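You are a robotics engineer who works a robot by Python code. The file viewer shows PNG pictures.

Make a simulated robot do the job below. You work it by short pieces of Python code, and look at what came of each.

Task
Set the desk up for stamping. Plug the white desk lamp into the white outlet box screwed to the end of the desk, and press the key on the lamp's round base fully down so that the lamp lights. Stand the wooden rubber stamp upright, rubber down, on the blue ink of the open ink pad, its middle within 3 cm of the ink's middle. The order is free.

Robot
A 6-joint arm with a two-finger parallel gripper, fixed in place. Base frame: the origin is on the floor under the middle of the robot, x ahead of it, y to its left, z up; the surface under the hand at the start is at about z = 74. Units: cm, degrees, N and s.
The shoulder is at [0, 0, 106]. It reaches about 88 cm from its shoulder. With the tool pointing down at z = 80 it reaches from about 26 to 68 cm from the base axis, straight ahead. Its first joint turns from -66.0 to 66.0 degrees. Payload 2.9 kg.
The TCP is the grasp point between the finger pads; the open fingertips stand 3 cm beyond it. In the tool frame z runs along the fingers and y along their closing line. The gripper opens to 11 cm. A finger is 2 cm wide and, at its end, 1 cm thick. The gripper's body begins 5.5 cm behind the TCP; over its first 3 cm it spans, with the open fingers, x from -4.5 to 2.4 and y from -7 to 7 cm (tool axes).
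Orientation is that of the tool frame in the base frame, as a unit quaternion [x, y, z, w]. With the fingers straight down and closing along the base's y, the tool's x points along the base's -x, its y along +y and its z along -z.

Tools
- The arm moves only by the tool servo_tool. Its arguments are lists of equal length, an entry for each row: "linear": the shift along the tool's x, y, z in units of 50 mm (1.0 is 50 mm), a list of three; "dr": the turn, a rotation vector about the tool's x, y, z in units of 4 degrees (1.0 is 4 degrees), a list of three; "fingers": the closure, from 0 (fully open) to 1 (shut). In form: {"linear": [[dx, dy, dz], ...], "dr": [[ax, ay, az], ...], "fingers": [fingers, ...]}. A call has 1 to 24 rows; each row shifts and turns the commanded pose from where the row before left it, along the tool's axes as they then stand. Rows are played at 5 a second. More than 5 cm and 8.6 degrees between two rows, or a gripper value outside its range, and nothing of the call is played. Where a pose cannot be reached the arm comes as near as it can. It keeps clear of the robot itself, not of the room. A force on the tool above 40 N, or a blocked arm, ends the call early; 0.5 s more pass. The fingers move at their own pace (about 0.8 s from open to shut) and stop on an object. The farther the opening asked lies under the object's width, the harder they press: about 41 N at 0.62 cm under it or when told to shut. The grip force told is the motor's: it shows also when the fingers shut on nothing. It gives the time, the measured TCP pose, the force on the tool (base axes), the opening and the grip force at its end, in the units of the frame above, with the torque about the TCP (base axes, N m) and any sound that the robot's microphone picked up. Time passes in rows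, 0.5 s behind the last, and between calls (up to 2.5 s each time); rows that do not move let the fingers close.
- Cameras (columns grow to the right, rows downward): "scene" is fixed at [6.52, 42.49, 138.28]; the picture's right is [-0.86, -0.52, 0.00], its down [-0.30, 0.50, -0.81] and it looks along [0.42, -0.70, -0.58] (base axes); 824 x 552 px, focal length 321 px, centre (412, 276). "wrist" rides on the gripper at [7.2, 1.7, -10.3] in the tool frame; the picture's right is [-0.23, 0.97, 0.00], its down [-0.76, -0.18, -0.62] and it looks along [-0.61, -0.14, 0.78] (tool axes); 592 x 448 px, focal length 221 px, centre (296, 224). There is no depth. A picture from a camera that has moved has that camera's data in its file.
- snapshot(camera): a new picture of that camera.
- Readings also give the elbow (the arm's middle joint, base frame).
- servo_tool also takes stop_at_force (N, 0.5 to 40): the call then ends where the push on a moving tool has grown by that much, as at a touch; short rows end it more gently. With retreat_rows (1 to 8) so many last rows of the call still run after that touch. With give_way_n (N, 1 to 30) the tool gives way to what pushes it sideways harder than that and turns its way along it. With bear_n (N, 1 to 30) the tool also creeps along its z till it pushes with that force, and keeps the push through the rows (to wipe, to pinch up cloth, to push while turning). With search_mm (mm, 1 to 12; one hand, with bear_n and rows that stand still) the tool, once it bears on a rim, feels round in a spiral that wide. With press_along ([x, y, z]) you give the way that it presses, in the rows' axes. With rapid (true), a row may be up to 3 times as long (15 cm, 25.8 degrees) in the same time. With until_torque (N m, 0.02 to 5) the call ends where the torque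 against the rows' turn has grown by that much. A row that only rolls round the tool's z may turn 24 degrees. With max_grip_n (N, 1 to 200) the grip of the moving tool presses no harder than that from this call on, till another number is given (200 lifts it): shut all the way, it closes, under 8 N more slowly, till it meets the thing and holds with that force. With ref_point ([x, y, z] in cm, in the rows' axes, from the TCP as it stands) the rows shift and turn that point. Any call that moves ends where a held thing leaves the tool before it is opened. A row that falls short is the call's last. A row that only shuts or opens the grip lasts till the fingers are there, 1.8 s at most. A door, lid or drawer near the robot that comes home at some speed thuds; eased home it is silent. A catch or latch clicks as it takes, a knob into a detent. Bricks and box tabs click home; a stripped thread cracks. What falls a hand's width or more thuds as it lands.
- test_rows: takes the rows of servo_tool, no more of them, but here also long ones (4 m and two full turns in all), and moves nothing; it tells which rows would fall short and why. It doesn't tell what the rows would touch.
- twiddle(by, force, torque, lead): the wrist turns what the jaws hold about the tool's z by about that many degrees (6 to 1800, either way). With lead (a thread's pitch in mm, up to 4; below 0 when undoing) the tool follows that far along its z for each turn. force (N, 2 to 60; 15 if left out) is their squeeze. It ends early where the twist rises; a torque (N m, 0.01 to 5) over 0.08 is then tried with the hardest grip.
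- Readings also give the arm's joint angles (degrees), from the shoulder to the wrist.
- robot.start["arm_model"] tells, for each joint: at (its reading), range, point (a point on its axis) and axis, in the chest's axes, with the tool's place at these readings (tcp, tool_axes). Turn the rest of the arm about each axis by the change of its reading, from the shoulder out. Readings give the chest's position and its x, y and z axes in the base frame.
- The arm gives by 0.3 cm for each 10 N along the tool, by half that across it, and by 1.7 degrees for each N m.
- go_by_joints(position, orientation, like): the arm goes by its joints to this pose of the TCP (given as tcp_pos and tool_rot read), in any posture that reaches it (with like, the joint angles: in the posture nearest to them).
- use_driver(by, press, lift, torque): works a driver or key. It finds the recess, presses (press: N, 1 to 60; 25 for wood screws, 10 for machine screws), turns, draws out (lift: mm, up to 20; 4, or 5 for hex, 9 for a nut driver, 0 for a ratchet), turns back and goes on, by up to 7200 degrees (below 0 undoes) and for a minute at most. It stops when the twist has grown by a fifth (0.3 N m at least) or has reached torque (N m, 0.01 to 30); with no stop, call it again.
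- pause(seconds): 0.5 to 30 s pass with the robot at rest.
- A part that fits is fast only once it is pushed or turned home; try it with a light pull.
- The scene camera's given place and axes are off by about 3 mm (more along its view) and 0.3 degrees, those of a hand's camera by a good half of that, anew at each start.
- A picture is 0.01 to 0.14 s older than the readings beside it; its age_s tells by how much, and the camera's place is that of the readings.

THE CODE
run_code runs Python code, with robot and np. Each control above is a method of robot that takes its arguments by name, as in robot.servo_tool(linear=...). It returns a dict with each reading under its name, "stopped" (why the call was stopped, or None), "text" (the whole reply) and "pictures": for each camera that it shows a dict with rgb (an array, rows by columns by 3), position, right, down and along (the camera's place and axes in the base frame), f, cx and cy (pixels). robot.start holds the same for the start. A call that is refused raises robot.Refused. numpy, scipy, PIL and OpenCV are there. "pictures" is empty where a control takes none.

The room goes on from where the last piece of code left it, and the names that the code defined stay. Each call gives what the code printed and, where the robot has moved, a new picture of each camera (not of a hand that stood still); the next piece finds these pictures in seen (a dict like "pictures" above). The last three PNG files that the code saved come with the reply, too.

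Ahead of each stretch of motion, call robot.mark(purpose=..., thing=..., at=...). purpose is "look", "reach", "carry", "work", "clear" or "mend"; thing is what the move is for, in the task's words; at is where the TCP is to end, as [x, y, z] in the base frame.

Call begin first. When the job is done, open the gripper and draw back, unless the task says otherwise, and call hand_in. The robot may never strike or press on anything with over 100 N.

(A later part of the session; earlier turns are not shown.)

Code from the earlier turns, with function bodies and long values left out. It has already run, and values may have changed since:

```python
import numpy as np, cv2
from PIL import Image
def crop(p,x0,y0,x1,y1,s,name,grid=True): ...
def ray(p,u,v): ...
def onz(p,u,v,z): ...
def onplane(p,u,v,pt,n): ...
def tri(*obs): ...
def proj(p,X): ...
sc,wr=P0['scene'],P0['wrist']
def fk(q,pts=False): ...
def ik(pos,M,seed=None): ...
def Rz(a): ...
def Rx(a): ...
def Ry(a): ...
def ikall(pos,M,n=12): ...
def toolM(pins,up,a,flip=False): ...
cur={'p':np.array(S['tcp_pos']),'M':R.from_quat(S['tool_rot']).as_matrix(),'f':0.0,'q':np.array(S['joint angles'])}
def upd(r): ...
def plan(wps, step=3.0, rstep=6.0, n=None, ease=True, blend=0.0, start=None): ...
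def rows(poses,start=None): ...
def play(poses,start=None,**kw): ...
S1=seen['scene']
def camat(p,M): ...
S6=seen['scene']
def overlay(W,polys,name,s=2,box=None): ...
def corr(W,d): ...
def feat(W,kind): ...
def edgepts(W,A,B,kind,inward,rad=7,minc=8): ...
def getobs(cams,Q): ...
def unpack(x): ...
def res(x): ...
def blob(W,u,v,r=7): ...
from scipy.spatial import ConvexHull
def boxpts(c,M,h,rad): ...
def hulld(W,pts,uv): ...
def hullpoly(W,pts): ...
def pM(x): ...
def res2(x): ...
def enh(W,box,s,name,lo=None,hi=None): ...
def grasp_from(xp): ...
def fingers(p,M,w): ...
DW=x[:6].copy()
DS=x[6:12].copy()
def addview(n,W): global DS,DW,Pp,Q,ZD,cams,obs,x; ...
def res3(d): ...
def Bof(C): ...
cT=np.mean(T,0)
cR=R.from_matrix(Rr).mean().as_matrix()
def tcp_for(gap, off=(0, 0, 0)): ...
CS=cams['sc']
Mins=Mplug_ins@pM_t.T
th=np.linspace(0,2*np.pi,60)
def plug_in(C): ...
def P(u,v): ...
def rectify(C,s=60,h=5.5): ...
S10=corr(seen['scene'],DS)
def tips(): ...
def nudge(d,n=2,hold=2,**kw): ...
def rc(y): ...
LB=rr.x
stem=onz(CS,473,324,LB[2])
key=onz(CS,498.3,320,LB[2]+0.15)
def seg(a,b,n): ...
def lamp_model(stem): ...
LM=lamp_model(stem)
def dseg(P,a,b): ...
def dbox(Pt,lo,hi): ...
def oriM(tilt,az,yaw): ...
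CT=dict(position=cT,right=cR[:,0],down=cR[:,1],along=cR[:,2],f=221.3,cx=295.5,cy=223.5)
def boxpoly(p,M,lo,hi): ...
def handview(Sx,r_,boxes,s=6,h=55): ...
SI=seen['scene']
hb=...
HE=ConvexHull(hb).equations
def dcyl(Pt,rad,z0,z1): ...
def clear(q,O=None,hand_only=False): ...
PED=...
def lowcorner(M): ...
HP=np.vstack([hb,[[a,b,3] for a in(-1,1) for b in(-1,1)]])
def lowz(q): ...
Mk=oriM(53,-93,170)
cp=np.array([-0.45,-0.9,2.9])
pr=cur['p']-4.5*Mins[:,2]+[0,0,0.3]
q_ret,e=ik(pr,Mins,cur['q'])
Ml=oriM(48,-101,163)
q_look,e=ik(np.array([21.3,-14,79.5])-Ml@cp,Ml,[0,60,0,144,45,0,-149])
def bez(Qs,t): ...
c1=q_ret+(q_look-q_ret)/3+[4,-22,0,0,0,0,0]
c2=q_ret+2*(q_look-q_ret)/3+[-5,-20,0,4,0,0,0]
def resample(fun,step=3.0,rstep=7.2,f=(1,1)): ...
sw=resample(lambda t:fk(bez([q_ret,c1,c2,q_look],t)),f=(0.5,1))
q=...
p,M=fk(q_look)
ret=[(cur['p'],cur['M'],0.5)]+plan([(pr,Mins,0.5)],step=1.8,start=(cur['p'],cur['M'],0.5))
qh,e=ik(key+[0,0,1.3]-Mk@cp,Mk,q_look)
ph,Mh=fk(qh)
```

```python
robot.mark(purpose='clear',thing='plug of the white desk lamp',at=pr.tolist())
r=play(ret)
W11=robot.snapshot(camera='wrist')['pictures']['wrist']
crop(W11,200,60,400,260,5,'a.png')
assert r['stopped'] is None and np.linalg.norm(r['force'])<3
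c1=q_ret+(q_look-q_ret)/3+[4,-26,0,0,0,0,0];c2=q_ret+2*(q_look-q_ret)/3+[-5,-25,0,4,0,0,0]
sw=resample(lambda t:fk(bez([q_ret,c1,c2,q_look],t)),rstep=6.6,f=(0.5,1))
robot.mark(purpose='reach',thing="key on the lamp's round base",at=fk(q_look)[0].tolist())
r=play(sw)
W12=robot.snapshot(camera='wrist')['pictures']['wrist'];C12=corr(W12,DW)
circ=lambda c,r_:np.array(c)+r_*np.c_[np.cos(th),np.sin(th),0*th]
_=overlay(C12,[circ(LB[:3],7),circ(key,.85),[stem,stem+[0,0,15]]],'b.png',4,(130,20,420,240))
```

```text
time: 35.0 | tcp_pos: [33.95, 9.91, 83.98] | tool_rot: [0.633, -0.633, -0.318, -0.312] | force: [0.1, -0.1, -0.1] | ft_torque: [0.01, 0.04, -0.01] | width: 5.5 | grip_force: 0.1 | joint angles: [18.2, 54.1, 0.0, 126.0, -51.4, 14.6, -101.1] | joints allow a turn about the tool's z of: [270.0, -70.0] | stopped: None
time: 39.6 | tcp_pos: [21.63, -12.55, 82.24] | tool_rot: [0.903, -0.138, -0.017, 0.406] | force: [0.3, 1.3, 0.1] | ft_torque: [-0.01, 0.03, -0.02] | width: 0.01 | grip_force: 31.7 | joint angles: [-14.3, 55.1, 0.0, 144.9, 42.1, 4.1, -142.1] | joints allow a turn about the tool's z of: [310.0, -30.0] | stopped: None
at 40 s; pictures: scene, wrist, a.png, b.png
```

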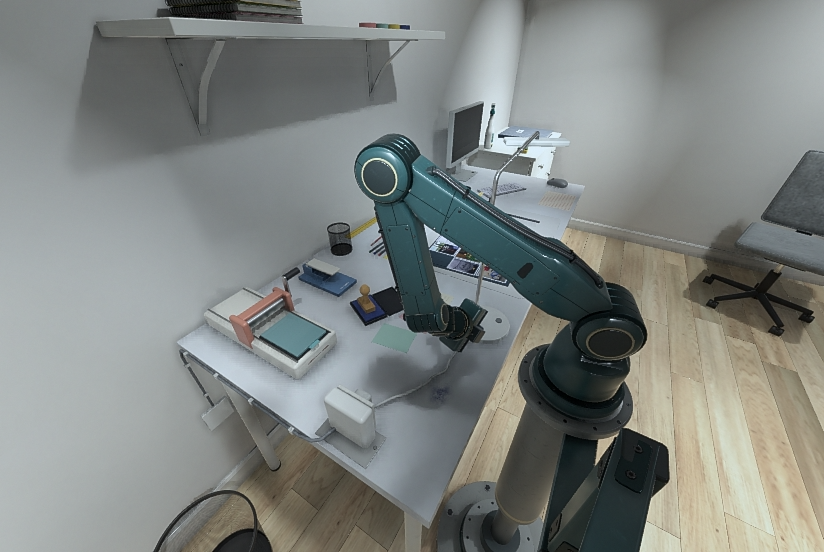

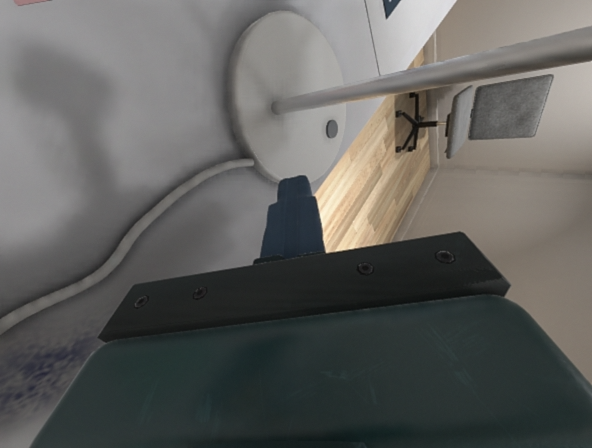

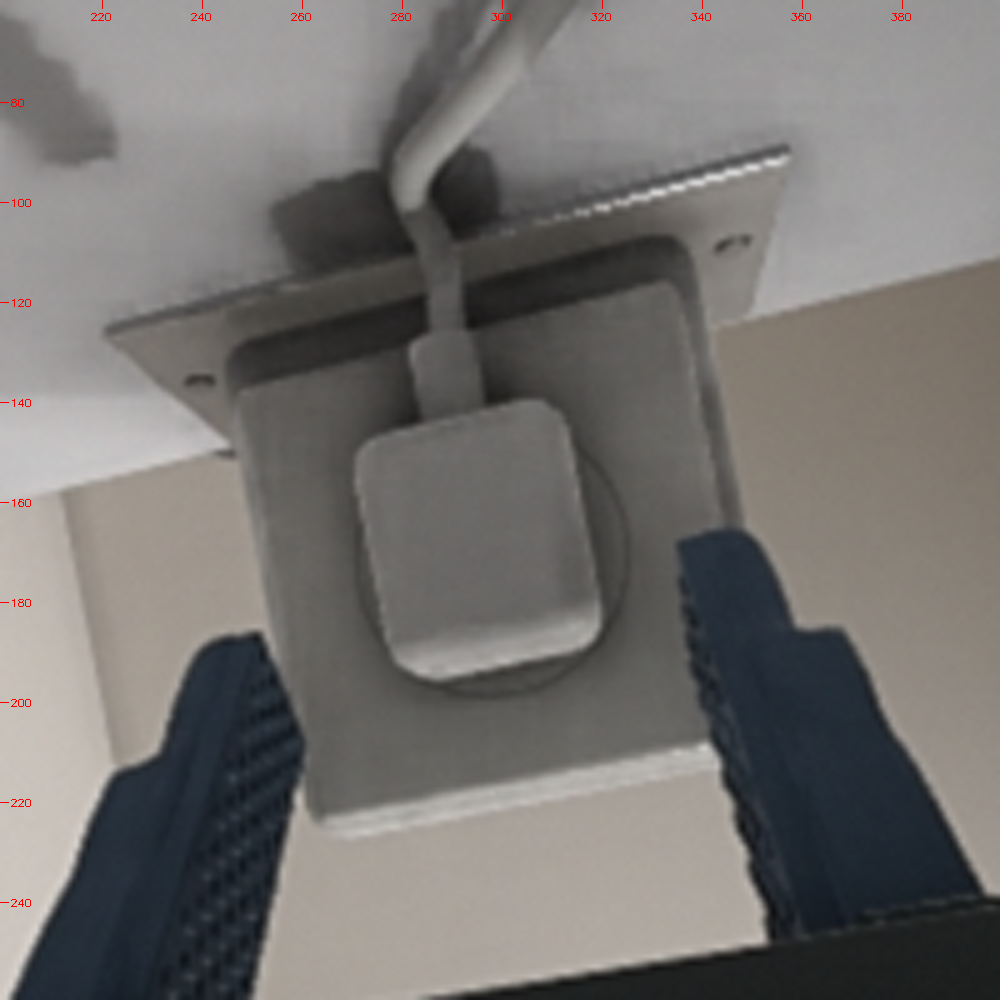

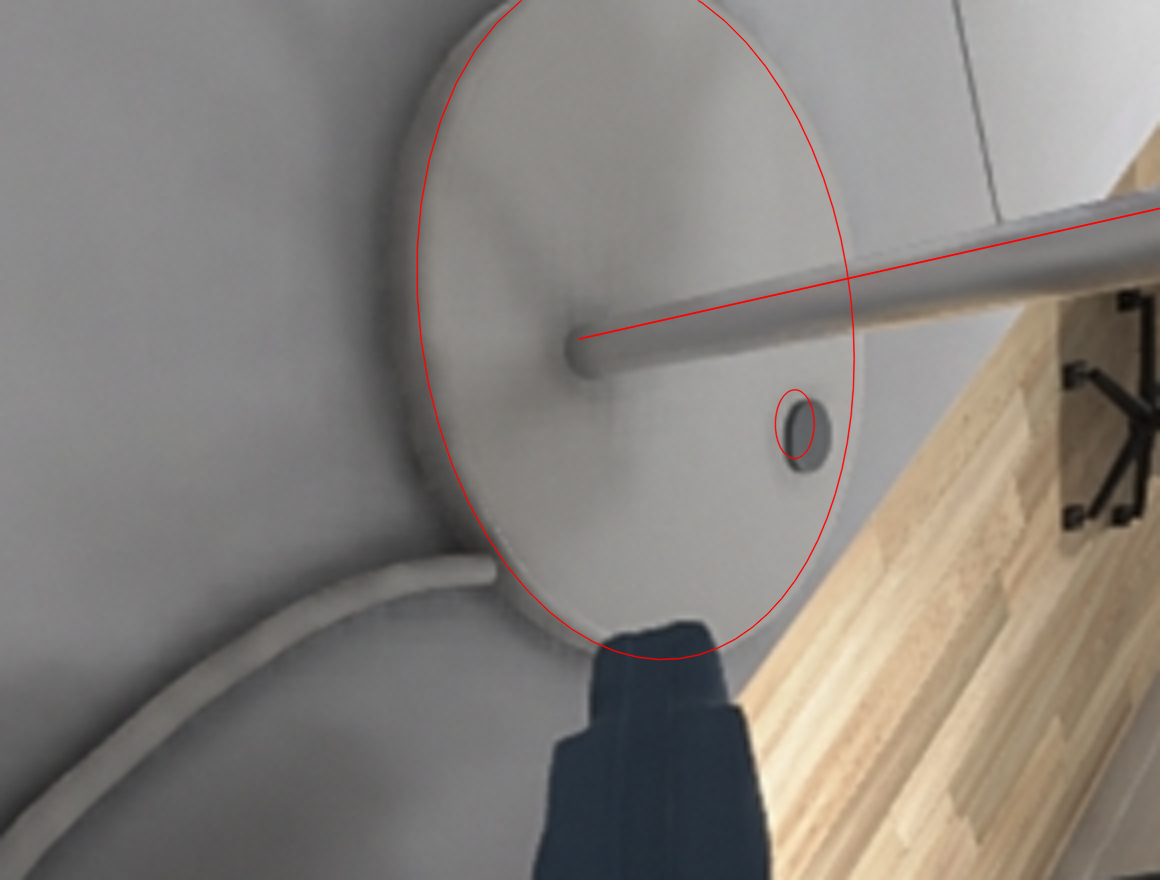

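```python
S12=corr(seen['scene'],DS)
ks=blob(S12,498.3,320,6);kw=blob(W12,331.5,128.5,13);print(ks,blob(sc,498.3,320,6),kw)
K,e=tri((S12,*ks),(C12,*kw));print(K,e)
ST,e=tri((CS,473,324),(C12,277.5,107.3));print(ST,e)
crop(W12,260,90,350,200,10,'a.png')
print([onz(C12,*uv,K[2]) for uv in [(331,119.2),(330.5,138)]])
print('stem sides',[onplane(C12,*uv,ST,[*(ST-C12['position'])[:2],0]) for uv in [(400,70.5),(400,92),(580,29),(580,61)]])
print('tip',[onplane(CT,*uv,[1,0,0],[1,0,0]) for uv in [(278.5,182),(281,178.5),(292,176.5),(304,174.8),(307.5,177.5),(277,201),(268,206),(311,196),(315,196)]])
```

```text
(np.float64(498.26146032110415), np.float64(320.2255477280227)) (np.float64(498.24407425457457), np.float64(320.2055735235479)) (np.float64(330.50579298838755), np.float64(128.35691870395954))
[ 18.87 -25.41  75.67] [0.08 0.08]
[ 24.33 -20.48  75.57] [0.1 0.1]
[array([ 19.52, -26.1 ,  75.67]), array([ 18.04, -24.99,  75.67])]
stem sides [array([ 24.8 , -20.69,  85.63]), array([ 23.92, -20.29,  85.67]), array([ 24.75, -20.67,  91.52]), array([ 23.89, -20.28,  91.77])]
tip [array([ 1.  , -0.86,  2.63]), array([ 1.  , -0.71,  3.07]), array([1.  , 0.05, 3.02]), array([1.  , 0.87, 2.89]), array([1.  , 1.08, 2.41]), array([ 1.  , -0.81,  0.29]), array([ 1.  , -1.32, -0.06]), array([1.  , 1.17, 0.1 ]), array([1.  , 1.39, 0.02])]
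at 40 s; pictures: a.png
```

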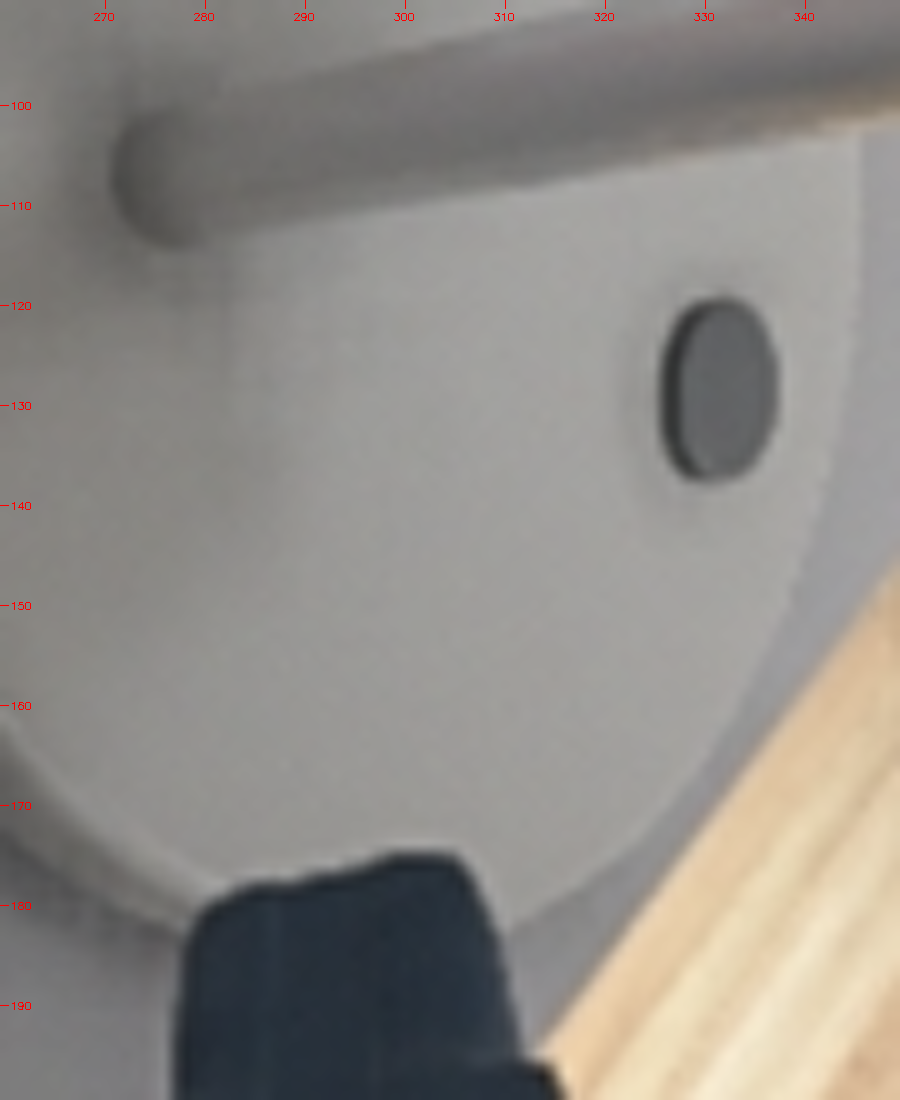

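```python
key=np.array([18.87,-25.41,75.8]);stem=ST;LM=lamp_model(stem);LM[:43,3]=0.5
Mk=oriM(53,-93,168.5);Mm=oriM(52,-96.5,166)
ph=key+[0,0,0.9]-Mk@cp;pm=np.array([20.0,-20.8,77.5])-Mm@cp
ap=plan([(pm,Mm,1),(ph,Mk,1)],step=1.5,blend=1)
q=cur['q']
for p,M,f in ap+[(ph-[0,0,1.2],Mk,1)]:
    q,e=ik(p,M,q);c=clear(q)
    print((p+M@cp).round(1),q.round(1),round(e,2),{k:round(c[k],1) for k in('fing','body','cam','neck')},np.round(lowz(q),1))
print(robot.test_rows(**rows(ap+[(ph-[0,0,1.6],Mk,1)]))['text'])
```

```text
[ 20.9 -14.5  79.4] [ -13.7   55.9    0.   145.2   42.8    2.8 -141.8] 0.0 {'fing': 4.0, 'body': 7.0, 'cam': 11.3, 'neck': 11.9} [81.5 79.3 89.6]
[ 20.8 -15.4  79.2] [ -12.4   57.3    0.   145.5   44.1    0.6 -141.9] 0.0 {'fing': 3.3, 'body': 6.2, 'cam': 10.5, 'neck': 11.1} [81.1 79.  89.3]
[ 20.6 -16.8  78.7] [ -10.2   59.4    0.   145.8   46.1   -2.8 -141.9] 0.0 {'fing': 2.7, 'body': 5.0, 'cam': 9.4, 'neck': 9.9} [80.5 78.5 88.8]
[ 20.4 -18.3  78.3] [  -7.9   61.6    0.   146.    48.2   -6.  -141.9] 0.0 {'fing': 2.3, 'body': 3.9, 'cam': 8.2, 'neck': 8.7} [79.9 78.1 88.2]
[ 20.2 -19.7  77.8] [  -5.5   63.7    0.   146.    50.5   -9.3 -141.8] 0.0 {'fing': 2.1, 'body': 2.9, 'cam': 7.1, 'neck': 7.5} [79.3 77.6 87.7]
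[ 19.9 -21.1  77.5] [  -2.8   65.7    0.   146.2   52.9  -12.7 -141.7] 0.0 {'fing': 2.1, 'body': 2.2, 'cam': 5.9, 'neck': 6.4} [78.9 77.3 87.2]
[ 19.6 -22.6  77.2] [   0.1   67.4    0.   146.4   55.3  -16.4 -141.7] 0.0 {'fing': 2.3, 'body': 2.1, 'cam': 4.6, 'neck': 5.3} [78.5 77.  86.9]
[ 19.2 -24.   76.9] [   3.3   69.     0.   146.7   57.9  -20.1 -141.8] 0.0 {'fing': 2.6, 'body': 2.1, 'cam': 3.3, 'neck': 4.2} [78.2 76.7 86.7]
[ 19.  -24.9  76.8] [   5.5   70.     0.   146.7   59.7  -22.6 -141.8] 0.0 {'fing': 2.8, 'body': 2.1, 'cam': 2.4, 'neck': 3.6} [78.  76.6 86.5]
[ 18.9 -25.4  76.7] [   6.7   70.5    0.   146.7   60.6  -23.8 -141.9] 0.0 {'fing': 2.9, 'body': 2.1, 'cam': 1.9, 'neck': 3.3} [77.9 76.5 86.4]
[ 18.9 -25.4  75.5] [   6.6   72.8    0.   145.3   61.   -24.3 -141. ] 0.0 {'fing': 2.9, 'body': 2.1, 'cam': 1.9, 'neck': 3.3} [76.7 75.3 85.2]
every row is in reach
at 40 s; pictures: scene, wrist
```

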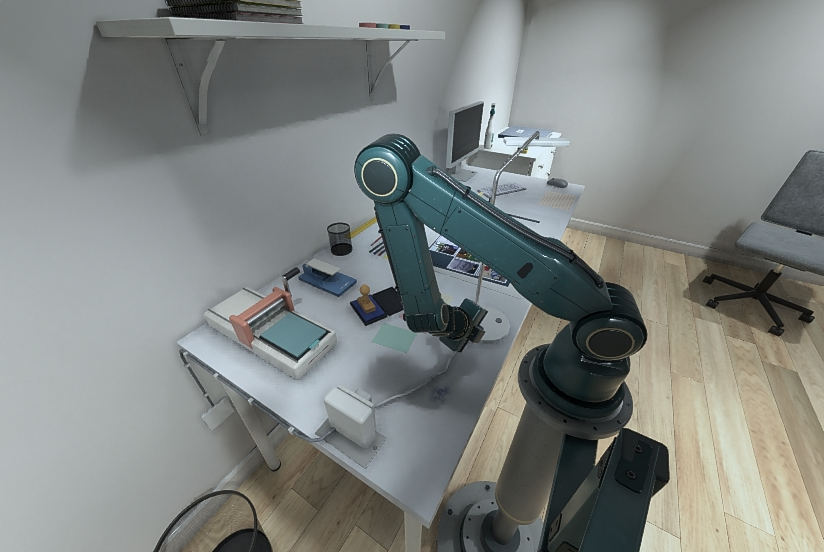

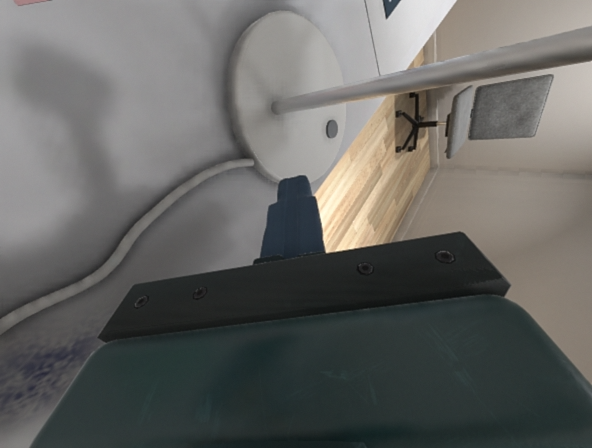

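```python
Mk=oriM(53,-93.7,168.5);Mm=oriM(52,-96.8,166)
ph=key+[0,0,0.9]-Mk@cp;pm=np.array([20.0,-20.8,77.5])-Mm@cp
p_look,M_look=cur['p'].copy(),cur['M'].copy()
robot.mark(purpose='reach',thing="key on the lamp's round base",at=ph.tolist())
r=play(plan([(pm,Mm,1),(ph,Mk,1)],step=1.3,blend=1))
W13=robot.snapshot(camera='wrist')['pictures']['wrist'];C13=corr(W13,DW)
print(cur['p']+cur['M']@cp, C13['position']+Bof(C13)@cR.T@(cp-cT))
_=overlay(C13,[circ(key,.9),[key,key+[0,0,.9]]],'a.png',9,(230,140,340,240))
```

```text
time: 42.3 | tcp_pos: [19.41, -23.57, 79.12] | tool_rot: [0.891, -0.092, 0.014, 0.444] | force: [-0.2, 0.0, -0.3] | ft_torque: [-0.01, -0.03, -0.02] | width: 0.01 | grip_force: 31.9 | joint angles: [6.5, 69.9, 0.0, 145.9, 59.3, -22.3, -143.5] | joints allow a turn about the tool's z of: [310.0, -30.0] | stopped: None
[ 18.96 -25.27  76.61] [ 18.87 -25.24  76.64]
at 42 s; pictures: scene, wrist, a.png
```

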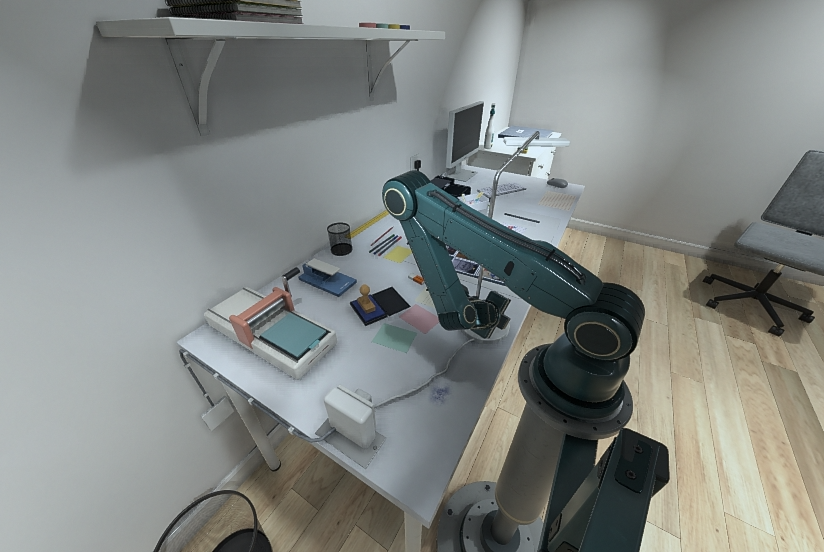

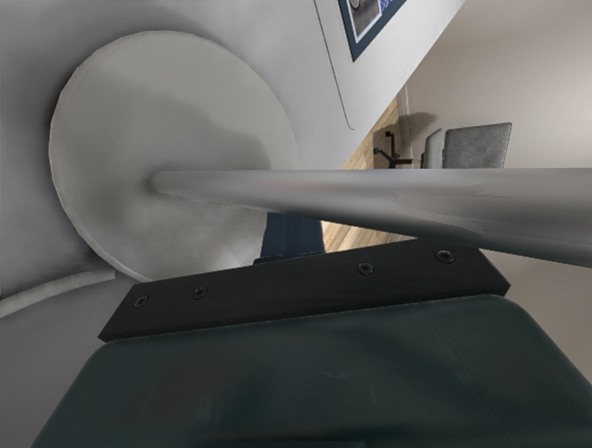

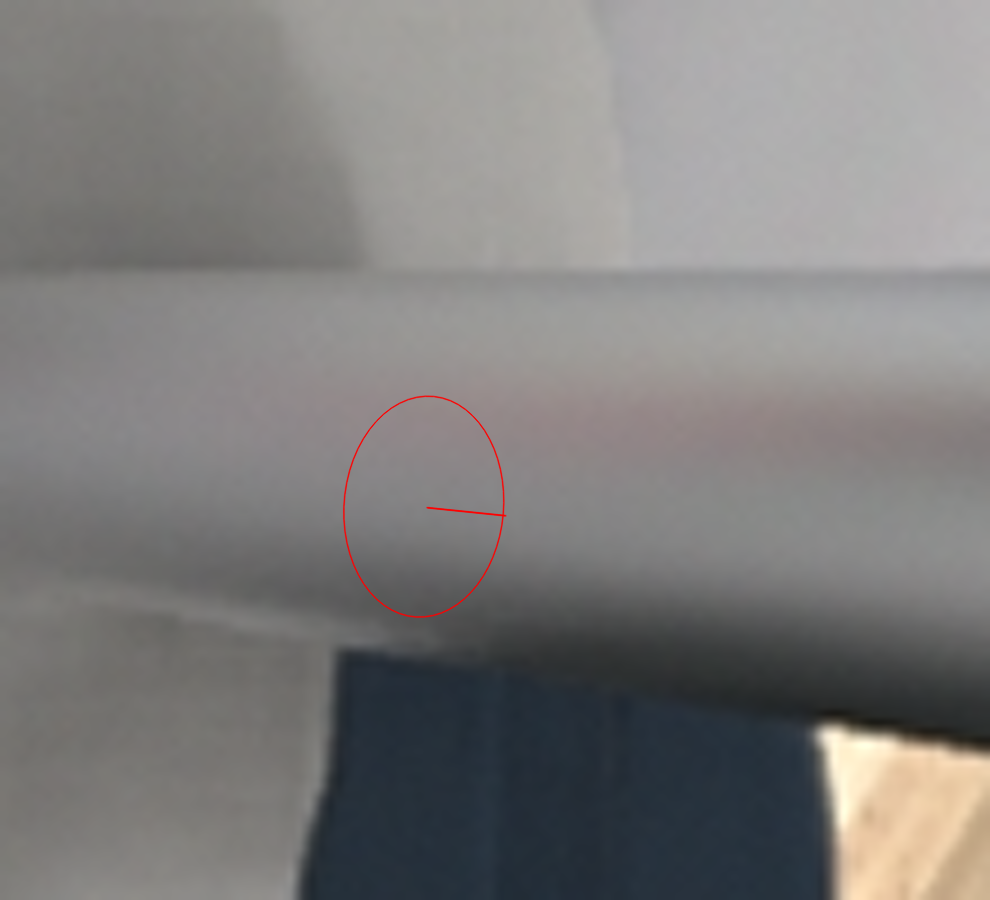

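```python
print(proj(C13,stem))
p,M=cur['p'].copy(),cur['M'].copy();Sbefore=seen['scene']
robot.mark(purpose='work',thing="key on the lamp's round base",at=(p+[0,-.25,-1.1]).tolist())
dn=plan([(p+[0,-.25,-0.4],M,1),(p+[0,-.25,-2.0],M,1)],step=0.17,ease=False)
up=[(dn[-1][0]+[0,0,0.45*i],M,1) for i in(1,2,3)]
r=play(dn+up,stop_at_force=10,retreat_rows=3)
```

```text
[166.84 177.13]
time: 45.6 | tcp_pos: [19.36, -23.79, 79.7] | tool_rot: [0.89, -0.092, 0.015, 0.446] | force: [-0.8, 0.0, 0.8] | ft_torque: [0.0, -0.01, 0.03] | width: 0.01 | grip_force: 31.9 | joint angles: [7.1, 68.9, 0.0, 146.4, 59.7, -22.6, -144.1] | joints allow a turn about the tool's z of: [310.0, -20.0] | a touch in row 9; it went on from row 14 | heard: click | stopped: None
at 46 s; pictures: scene, wrist
```

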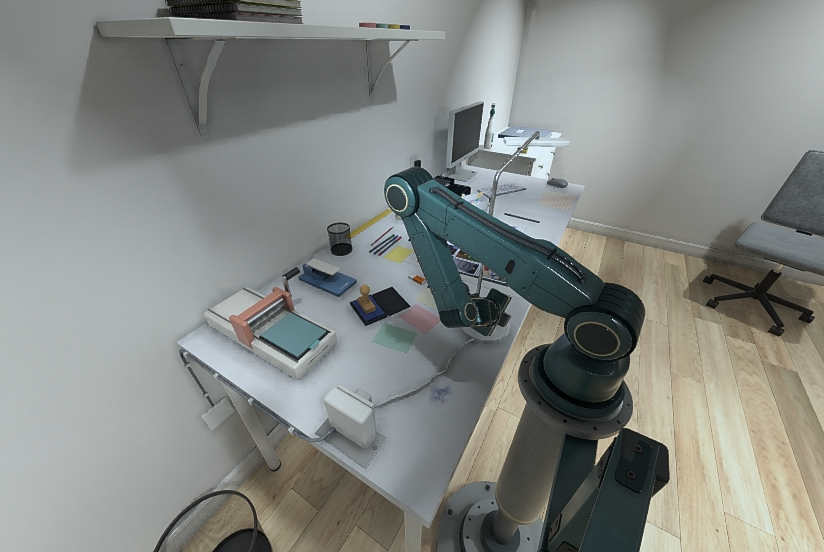

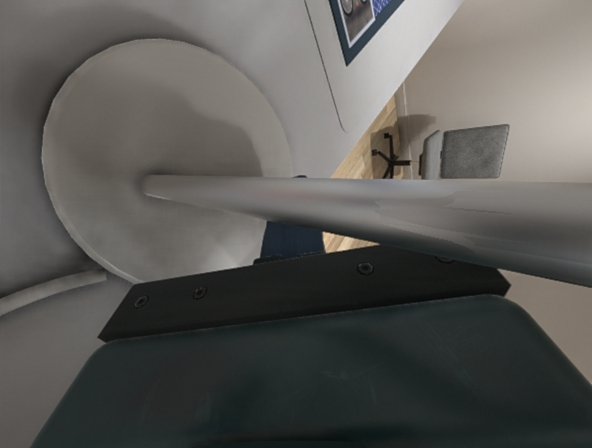

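```python
Sa=seen['scene']
A_,B_=[cv2.GaussianBlur(s['rgb'].astype(np.float32),(0,0),1.2) for s in(Sbefore,Sa)]
ratio=(B_+5)/(A_+5)
Image.fromarray(np.clip(128+(ratio-1)*600,0,255).astype(np.uint8)).resize((1236,828)).save('a.png')
Image.fromarray(np.hstack([overlay(s,[],None,3,(380,110,620,420)) for s in(Sbefore,Sa)])).save('b.png')
```

```text
at 46 s; pictures: a.png, b.png
```

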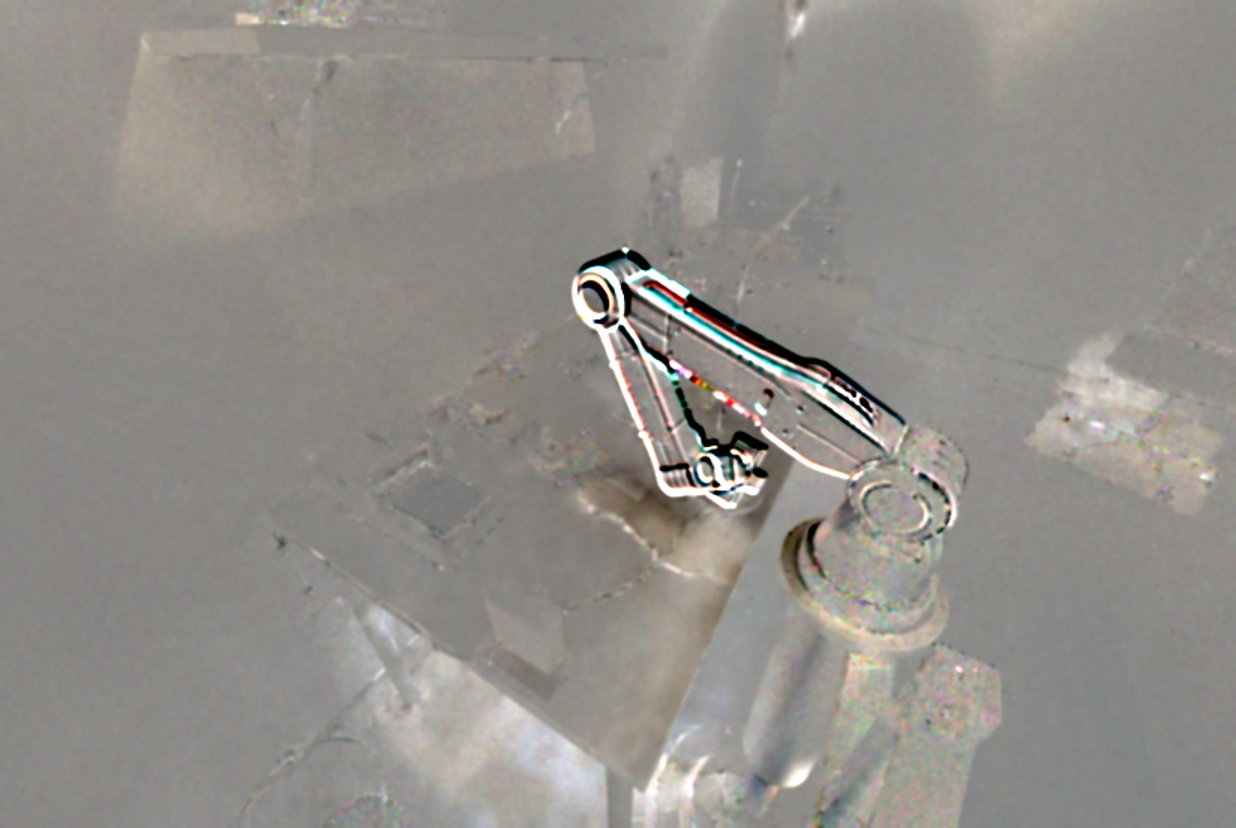

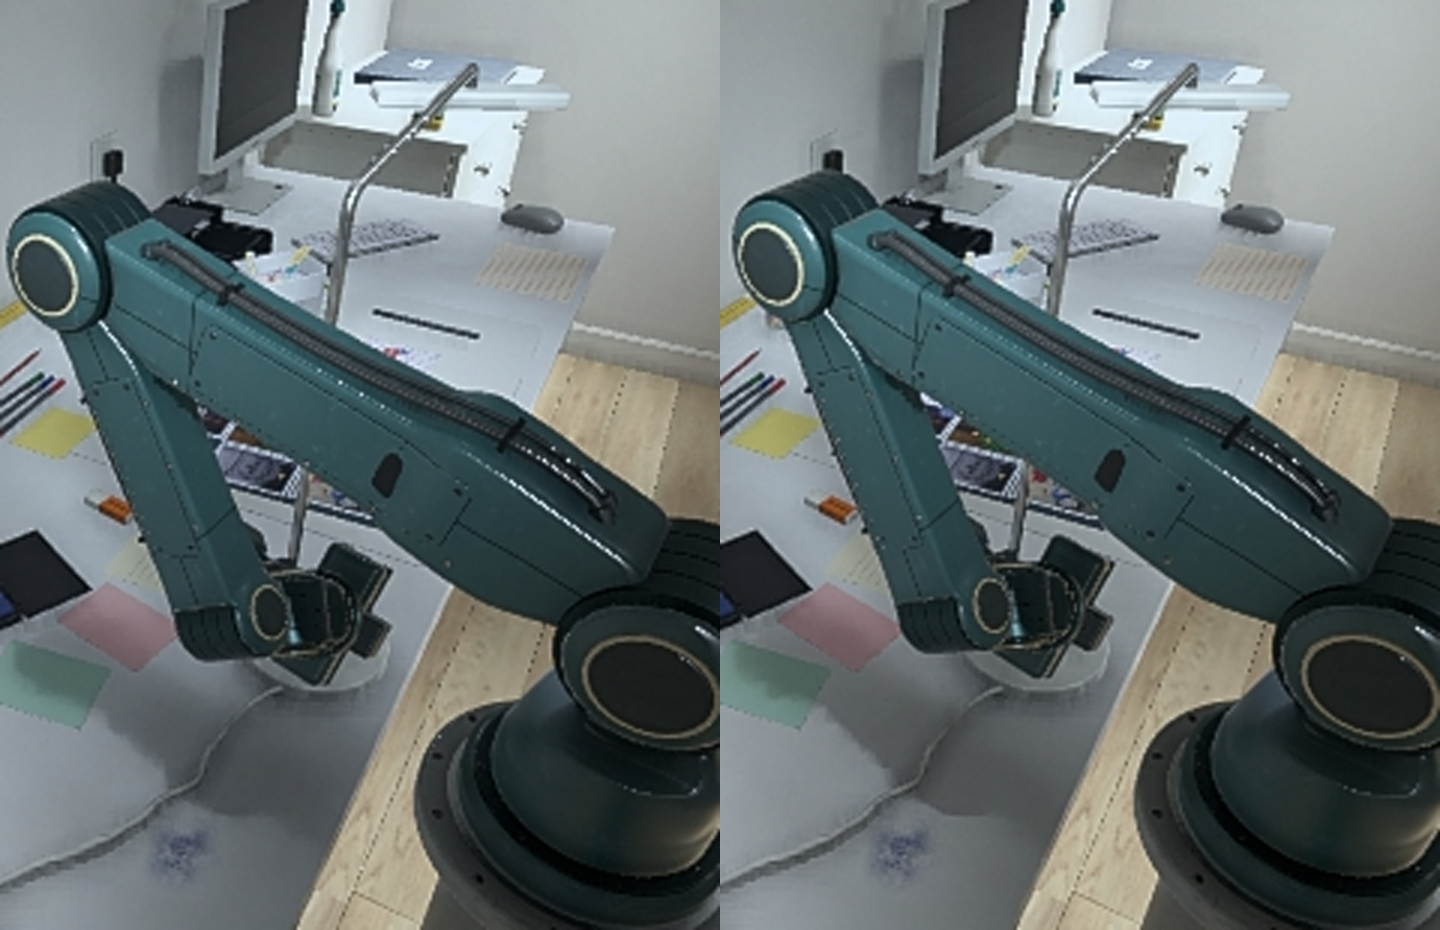

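```python
S14=robot.snapshot(camera='scene')['pictures']['scene'];W14=robot.snapshot(camera='wrist')['pictures']['wrist']
regs={'shelfshadow':(100,110,150,150),'chair':(715,290,740,300),'underdesk':(310,500,360,540),'wall':(20,250,100,330),'desk under lamp':(530,225,545,235),'deskfront':(410,440,440,480),'wall2':(620,130,700,200),'head':(545,141,565,146),'floor':(700,400,800,500)}
print(list(regs))
for n,s in [('0',sc),('1',S1),('6',S6),('I',SI),('12',S12),('bef',Sbefore),('aft',Sa),('now',S14)]:
    print(n,[s['rgb'][y0:y1,x0:x1].reshape(-1,3).mean(0).round().astype(int).tolist() for x0,y0,x1,y1 in regs.values()])
def rat(a,b,g=600):
    A_,B_=[cv2.GaussianBlur(s['rgb'].astype(np.float32),(0,0),1.2) for s in(a,b)]
    return np.clip(128+((B_+5)/(A_+5)-1)*g,0,255).astype(np.uint8)
Image.fromarray(np.vstack([np.hstack([rat(sc,S1),rat(S6,SI)]),np.hstack([rat(S12,Sbefore),rat(S1,S14)])])).save('a.png')
Image.fromarray(np.hstack([W13['rgb'],W14['rgb']])).save('b.png')
```

```text
['shelfshadow', 'chair', 'underdesk', 'wall', 'desk under lamp', 'deskfront', 'wall2', 'head', 'floor']
0 [[106, 108, 105], [49, 46, 39], [103, 94, 77], [172, 179, 179], [183, 196, 204], [123, 129, 132], [141, 143, 140], [64, 108, 117], [199, 192, 167]]
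1 [[106, 108, 106], [49, 46, 39], [103, 94, 77], [173, 179, 179], [71, 82, 87], [123, 129, 132], [142, 145, 142], [199, 215, 222], [199, 192, 167]]
6 [[106, 108, 106], [49, 46, 39], [103, 94, 77], [173, 180, 180], [53, 85, 91], [123, 129, 132], [142, 144, 141], [200, 216, 223], [199, 192, 167]]
I [[102, 105, 105], [45, 43, 37], [95, 87, 72], [171, 178, 179], [42, 56, 60], [118, 126, 131], [138, 141, 139], [195, 212, 220], [197, 190, 165]]
12 [[101, 105, 104], [45, 42, 37], [95, 87, 72], [171, 178, 179], [156, 169, 177], [117, 124, 129], [138, 141, 139], [197, 214, 221], [197, 190, 165]]
bef [[101, 105, 104], [45, 42, 37], [95, 87, 72], [171, 178, 179], [182, 195, 205], [117, 124, 129], [138, 142, 139], [195, 212, 220], [197, 190, 165]]
aft [[107, 109, 107], [49, 46, 39], [103, 94, 77], [174, 180, 180], [183, 196, 204], [122, 128, 132], [143, 145, 142], [198, 214, 221], [199, 192, 167]]
now [[107, 109, 107], [49, 46, 39], [103, 94, 77], [174, 180, 180], [184, 196, 205], [122, 128, 132], [143, 145, 142], [198, 214, 222], [199, 192, 167]]
at 46 s; pictures: a.png, b.png
```

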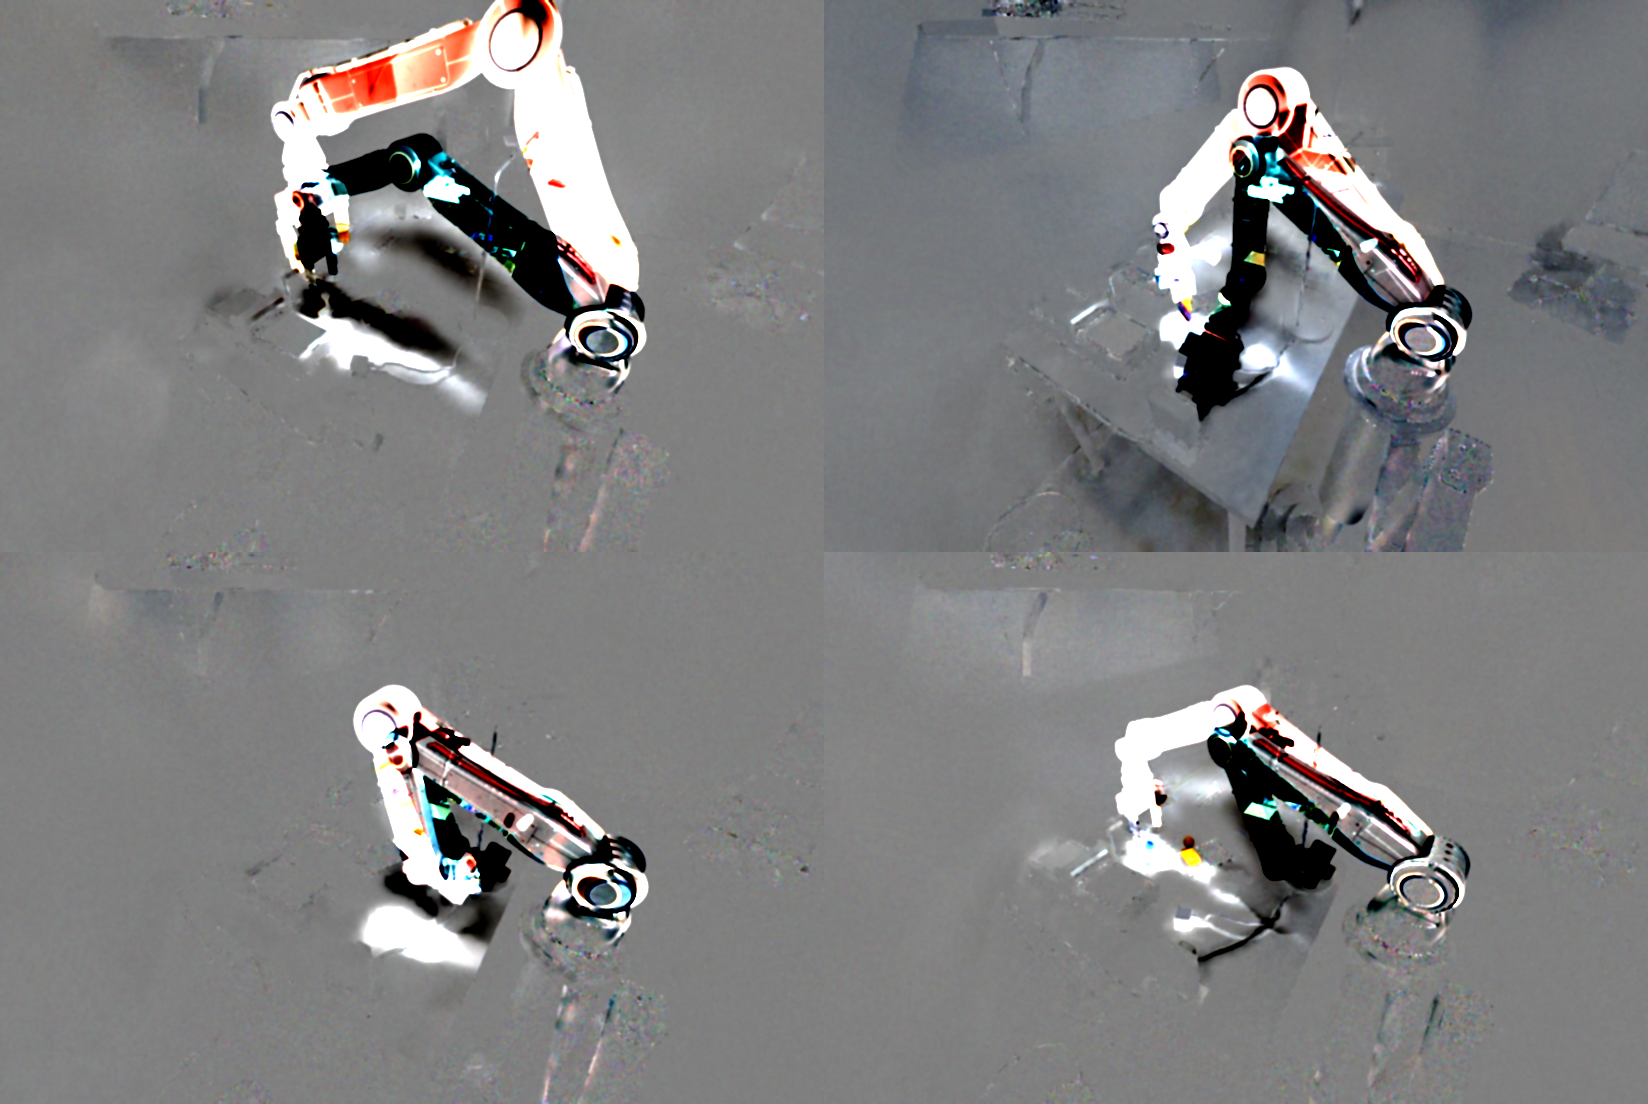

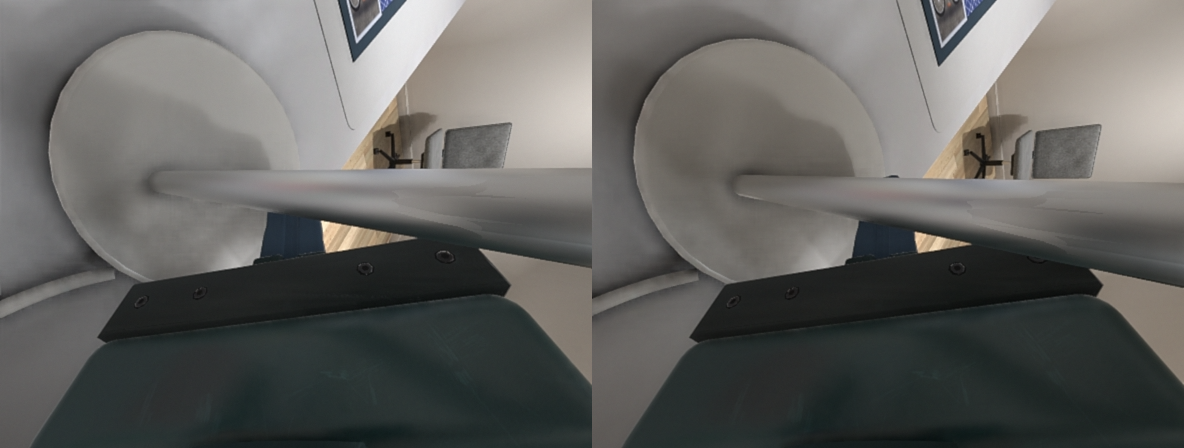

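```python
import os,glob
for n,s in [('6',S6),('10',S10),('I',SI)]:
    print(n,[s['rgb'][y0:y1,x0:x1].reshape(-1,3).mean(0).round(1).tolist() for x0,y0,x1,y1 in regs.values()])
print(sorted(os.listdir('.')))
Image.fromarray(np.vstack([np.hstack([rat(S6,S10),rat(S10,SI)])])).save('a.png')
Image.fromarray(np.vstack([np.hstack([overlay(s,[],None,6,(490,120,580,165)) for s in pair]) for pair in [(S1,S10),(SI,S12),(Sbefore,S14)]])).save('b.png')
```

```text
6 [[105.9, 108.1, 105.9], [49.0, 46.0, 39.4], [103.4, 93.8, 77.2], [173.2, 179.6, 179.9], [53.5, 85.3, 90.8], [122.8, 129.0, 132.4], [141.6, 144.4, 141.2], [199.7, 215.6, 222.8], [199.2, 192.4, 167.0]]
10 [[107.6, 109.6, 107.5], [49.0, 46.1, 39.5], [103.5, 93.8, 77.2], [173.7, 180.0, 180.4], [44.3, 68.3, 73.0], [122.5, 128.6, 132.0], [142.1, 144.9, 141.7], [197.9, 214.0, 220.8], [199.2, 192.4, 167.0]]
I [[101.8, 105.2, 104.8], [44.9, 42.5, 37.0], [95.1, 87.0, 72.3], [170.9, 177.9, 179.2], [42.0, 56.0, 60.2], [118.0, 125.7, 131.4], [137.9, 141.2, 138.7], [195.1, 211.9, 220.0], [196.8, 189.9, 165.1]]
['.link', '.mark', '.new', '.shown', 'a.png', 'b.png', 'c.png', 'now.json', 'pics', 'printed.txt']
at 46 s; pictures: a.png, b.png
```

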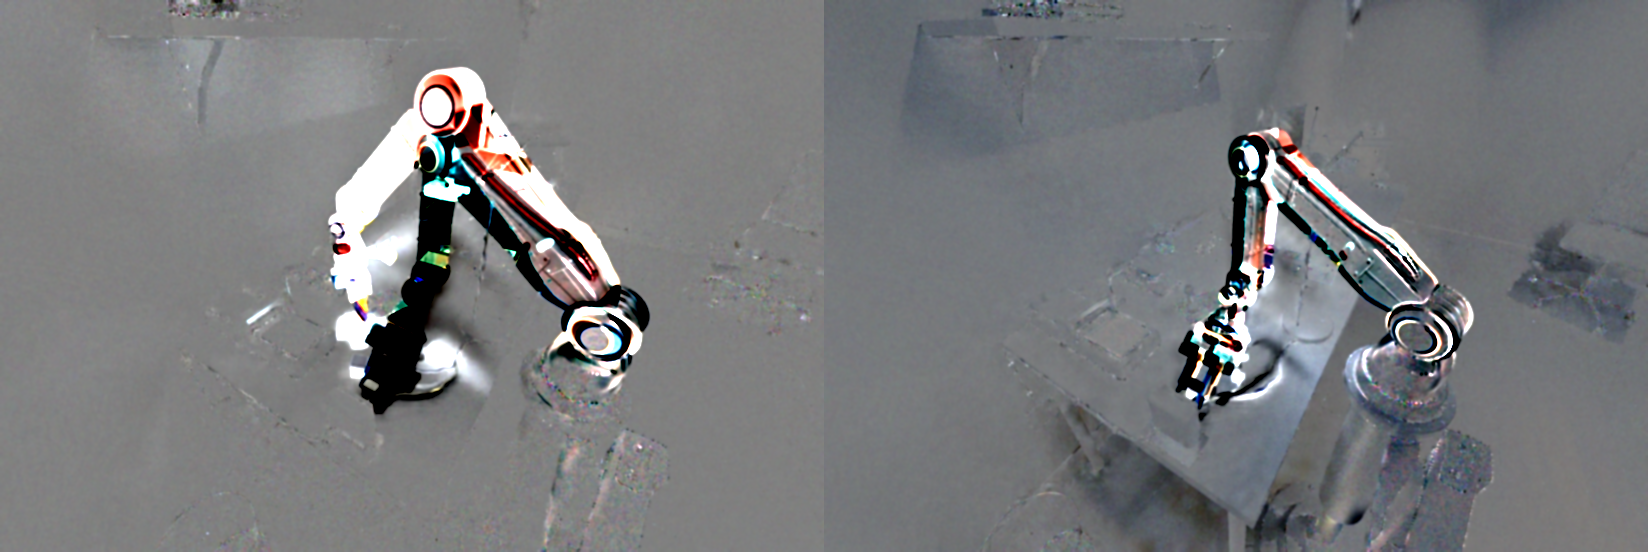

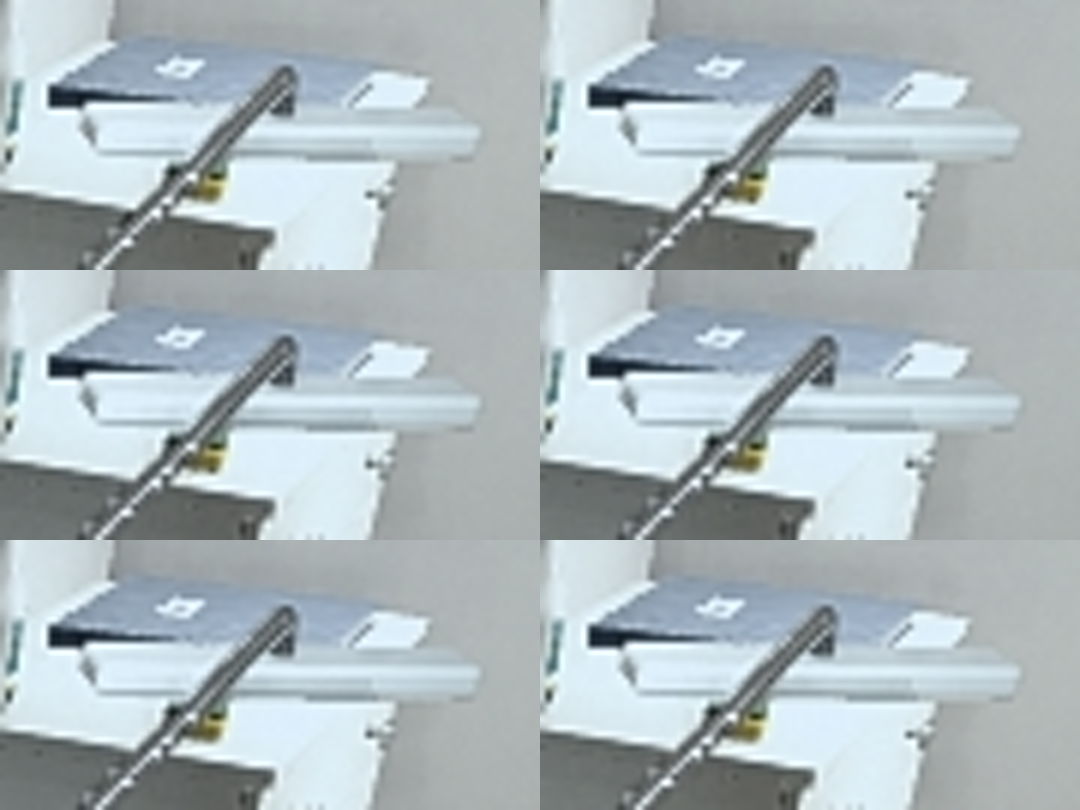

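```python
fs=sorted(glob.glob('pics/*'),key=os.path.getmtime);print(len(fs),[os.path.basename(f) for f in fs])
for f in fs:
    if f.endswith('.png') and 'scene' in f:
        I=np.array(Image.open(f).convert('RGB'))
        print(f,[I[y0:y1,x0:x1].reshape(-1,3).mean(0).round(1).tolist() for x0,y0,x1,y1 in [regs[k] for k in('chair','underdesk','floor')]])
```

```text
114 ['024_wrist.json', '001_scene.png', '054_scene.json', '057_scene.png', '029_wrist.png', '036_scene.png', '007_wrist.png', '053_wrist.png', '033_wrist.json', '040_wrist.png', '049_wrist.json', '005_wrist.json', '009_scene.png', '020_wrist.png', '000_scene.png', '044_wrist.json', '042_scene.png', '051_scene.json', '044_scene.json', '014_scene.json', '037_wrist.json', '033_wrist.png', '011_scene.png', '029_scene.png', '036_scene.json', '009_scene.json', '042_wrist.png', '056_scene.png', '046_wrist.json', '007_scene.png', '037_scene.png', '011_scene.json', '041_scene.json', '009_wrist.png', '007_wrist.json', '021_scene.png', '021_wrist.json', '000_wrist.json', '048_wrist.json', '033_scene.png', '000_scene.json', '053_wrist.json', '018_wrist.json', '005_wrist.png', '001_wrist.json', '021_scene.json', '029_wrist.json', '049_scene.json', '041_scene.png', '054_scene.png', '054_wrist.json', '054_wrist.png', '014_wrist.json', '026_scene.png', '040_wrist.json', '001_wrist.png', '051_wrist.json', '013_wrist.png', '024_scene.png', '048_wrist.png', '037_wrist.png', '017_wrist.json', '044_scene.png', '003_scene.json', '014_scene.png', '026_scene.json', '003_scene.png', '051_scene.png', '000_wrist.png', '044_wrist.png', '031_wrist.png', '035_wrist.json', '056_wrist.json', '024_scene.json', '009_wrist.json', '023_wrist.json', '049_scene.png', '056_wrist.png', '023_wrist.png', '014_wrist.png', '058_wrist.png', '020_wrist.json',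 '026_wrist.json', '003_wrist.png', '042_scene.json', '037_scene.json', '032_scene.png', '007_scene.json', '026_wrist.png', '051_wrist.png', '003_wrist.json', '018_scene.json', '018_scene.png', '028_wrist.json', '021_wrist.png', '028_wrist.png', '049_wrist.png', '029_scene.json', '042_wrist.json', '031_wrist.json', '017_wrist.png', '032_scene.json', '033_scene.json', '024_wrist.png', '057_scene.json', '018_wrist.png', '056_scene.json', '011_wrist.png', '058_wrist.json', '046_wrist.png', '001_scene.json', '011_wrist.json', '013_wrist.json', '035_wrist.png']
pics/001_scene.png [[48.6, 45.7, 39.1], [103.4, 93.8, 77.2], [199.2, 192.4, 167.0]]
pics/057_scene.png [[49.0, 46.0, 39.3], [103.5, 93.8, 77.3], [199.2, 192.4, 167.1]]
pics/036_scene.png [[43.9, 41.6, 36.0], [95.0, 86.9, 72.1], [196.8, 190.0, 165.1]]
pics/009_scene.png [[49.1, 46.1, 39.5], [103.5, 93.9, 77.2], [199.2, 192.4, 167.0]]
pics/000_scene.png [[48.6, 45.7, 39.2], [103.4, 93.8, 77.2], [199.2, 192.4, 167.0]]
pics/042_scene.png [[44.9, 42.5, 37.0], [95.1, 87.0, 72.3], [196.8, 189.9, 165.1]]
pics/011_scene.png [[49.1, 46.1, 39.4], [103.5, 93.8, 77.2], [199.2, 192.4, 167.0]]
pics/029_scene.png [[49.0, 46.1, 39.5], [103.5, 93.8, 77.2], [199.2, 192.4, 167.0]]
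pics/056_scene.png [[49.0, 46.1, 39.5], [103.4, 93.8, 77.3], [199.2, 192.4, 167.0]]
pics/007_scene.png [[49.2, 45.9, 39.4], [103.4, 93.8, 77.2], [199.2, 192.5, 167.0]]
pics/037_scene.png [[43.9, 41.6, 35.9], [95.0, 86.8, 72.1], [196.8, 190.0, 165.2]]
pics/021_scene.png [[49.0, 46.0, 39.4], [103.5, 93.8, 77.3], [199.3, 192.5, 167.1]]
pics/033_scene.png [[49.0, 45.9, 39.3], [103.5, 93.8, 77.2], [199.2, 192.5, 167.1]]
pics/041_scene.png [[44.7, 42.5, 36.8], [95.1, 87.0, 72.2], [196.8, 189.9, 165.1]]
pics/054_scene.png [[44.7, 42.4, 36.6], [95.2, 87.0, 72.3], [196.8, 189.9, 165.1]]
pics/026_scene.png [[49.2, 46.1, 39.4], [103.4, 93.8, 77.3], [199.2, 192.5, 167.1]]
pics/024_scene.png [[49.1, 46.1, 39.4], [103.4, 93.8, 77.2], [199.3, 192.5, 167.1]]
pics/044_scene.png [[44.7, 42.6, 36.9], [95.1, 87.0, 72.3], [196.8, 189.9, 165.1]]
pics/014_scene.png [[49.0, 46.0, 39.4], [103.4, 93.8, 77.2], [199.2, 192.4, 167.0]]
pics/003_scene.png [[48.9, 46.0, 39.4], [103.4, 93.8, 77.2], [199.2, 192.5, 167.0]]
pics/051_scene.png [[44.7, 42.2, 36.7], [95.1, 86.9, 72.2], [196.8, 189.9, 165.2]]
pics/049_scene.png [[44.7, 42.2, 36.7], [95.1, 87.0, 72.3], [196.8, 189.9, 165.1]]
pics/032_scene.png [[49.0, 45.9, 39.2], [103.4, 93.9, 77.2], [199.2, 192.5, 167.0]]
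pics/018_scene.png [[49.0, 46.0, 39.3], [103.4, 93.9, 77.2], [199.3, 192.5, 167.1]]
at 46 s; pictures: none, as the robot has not moved
```

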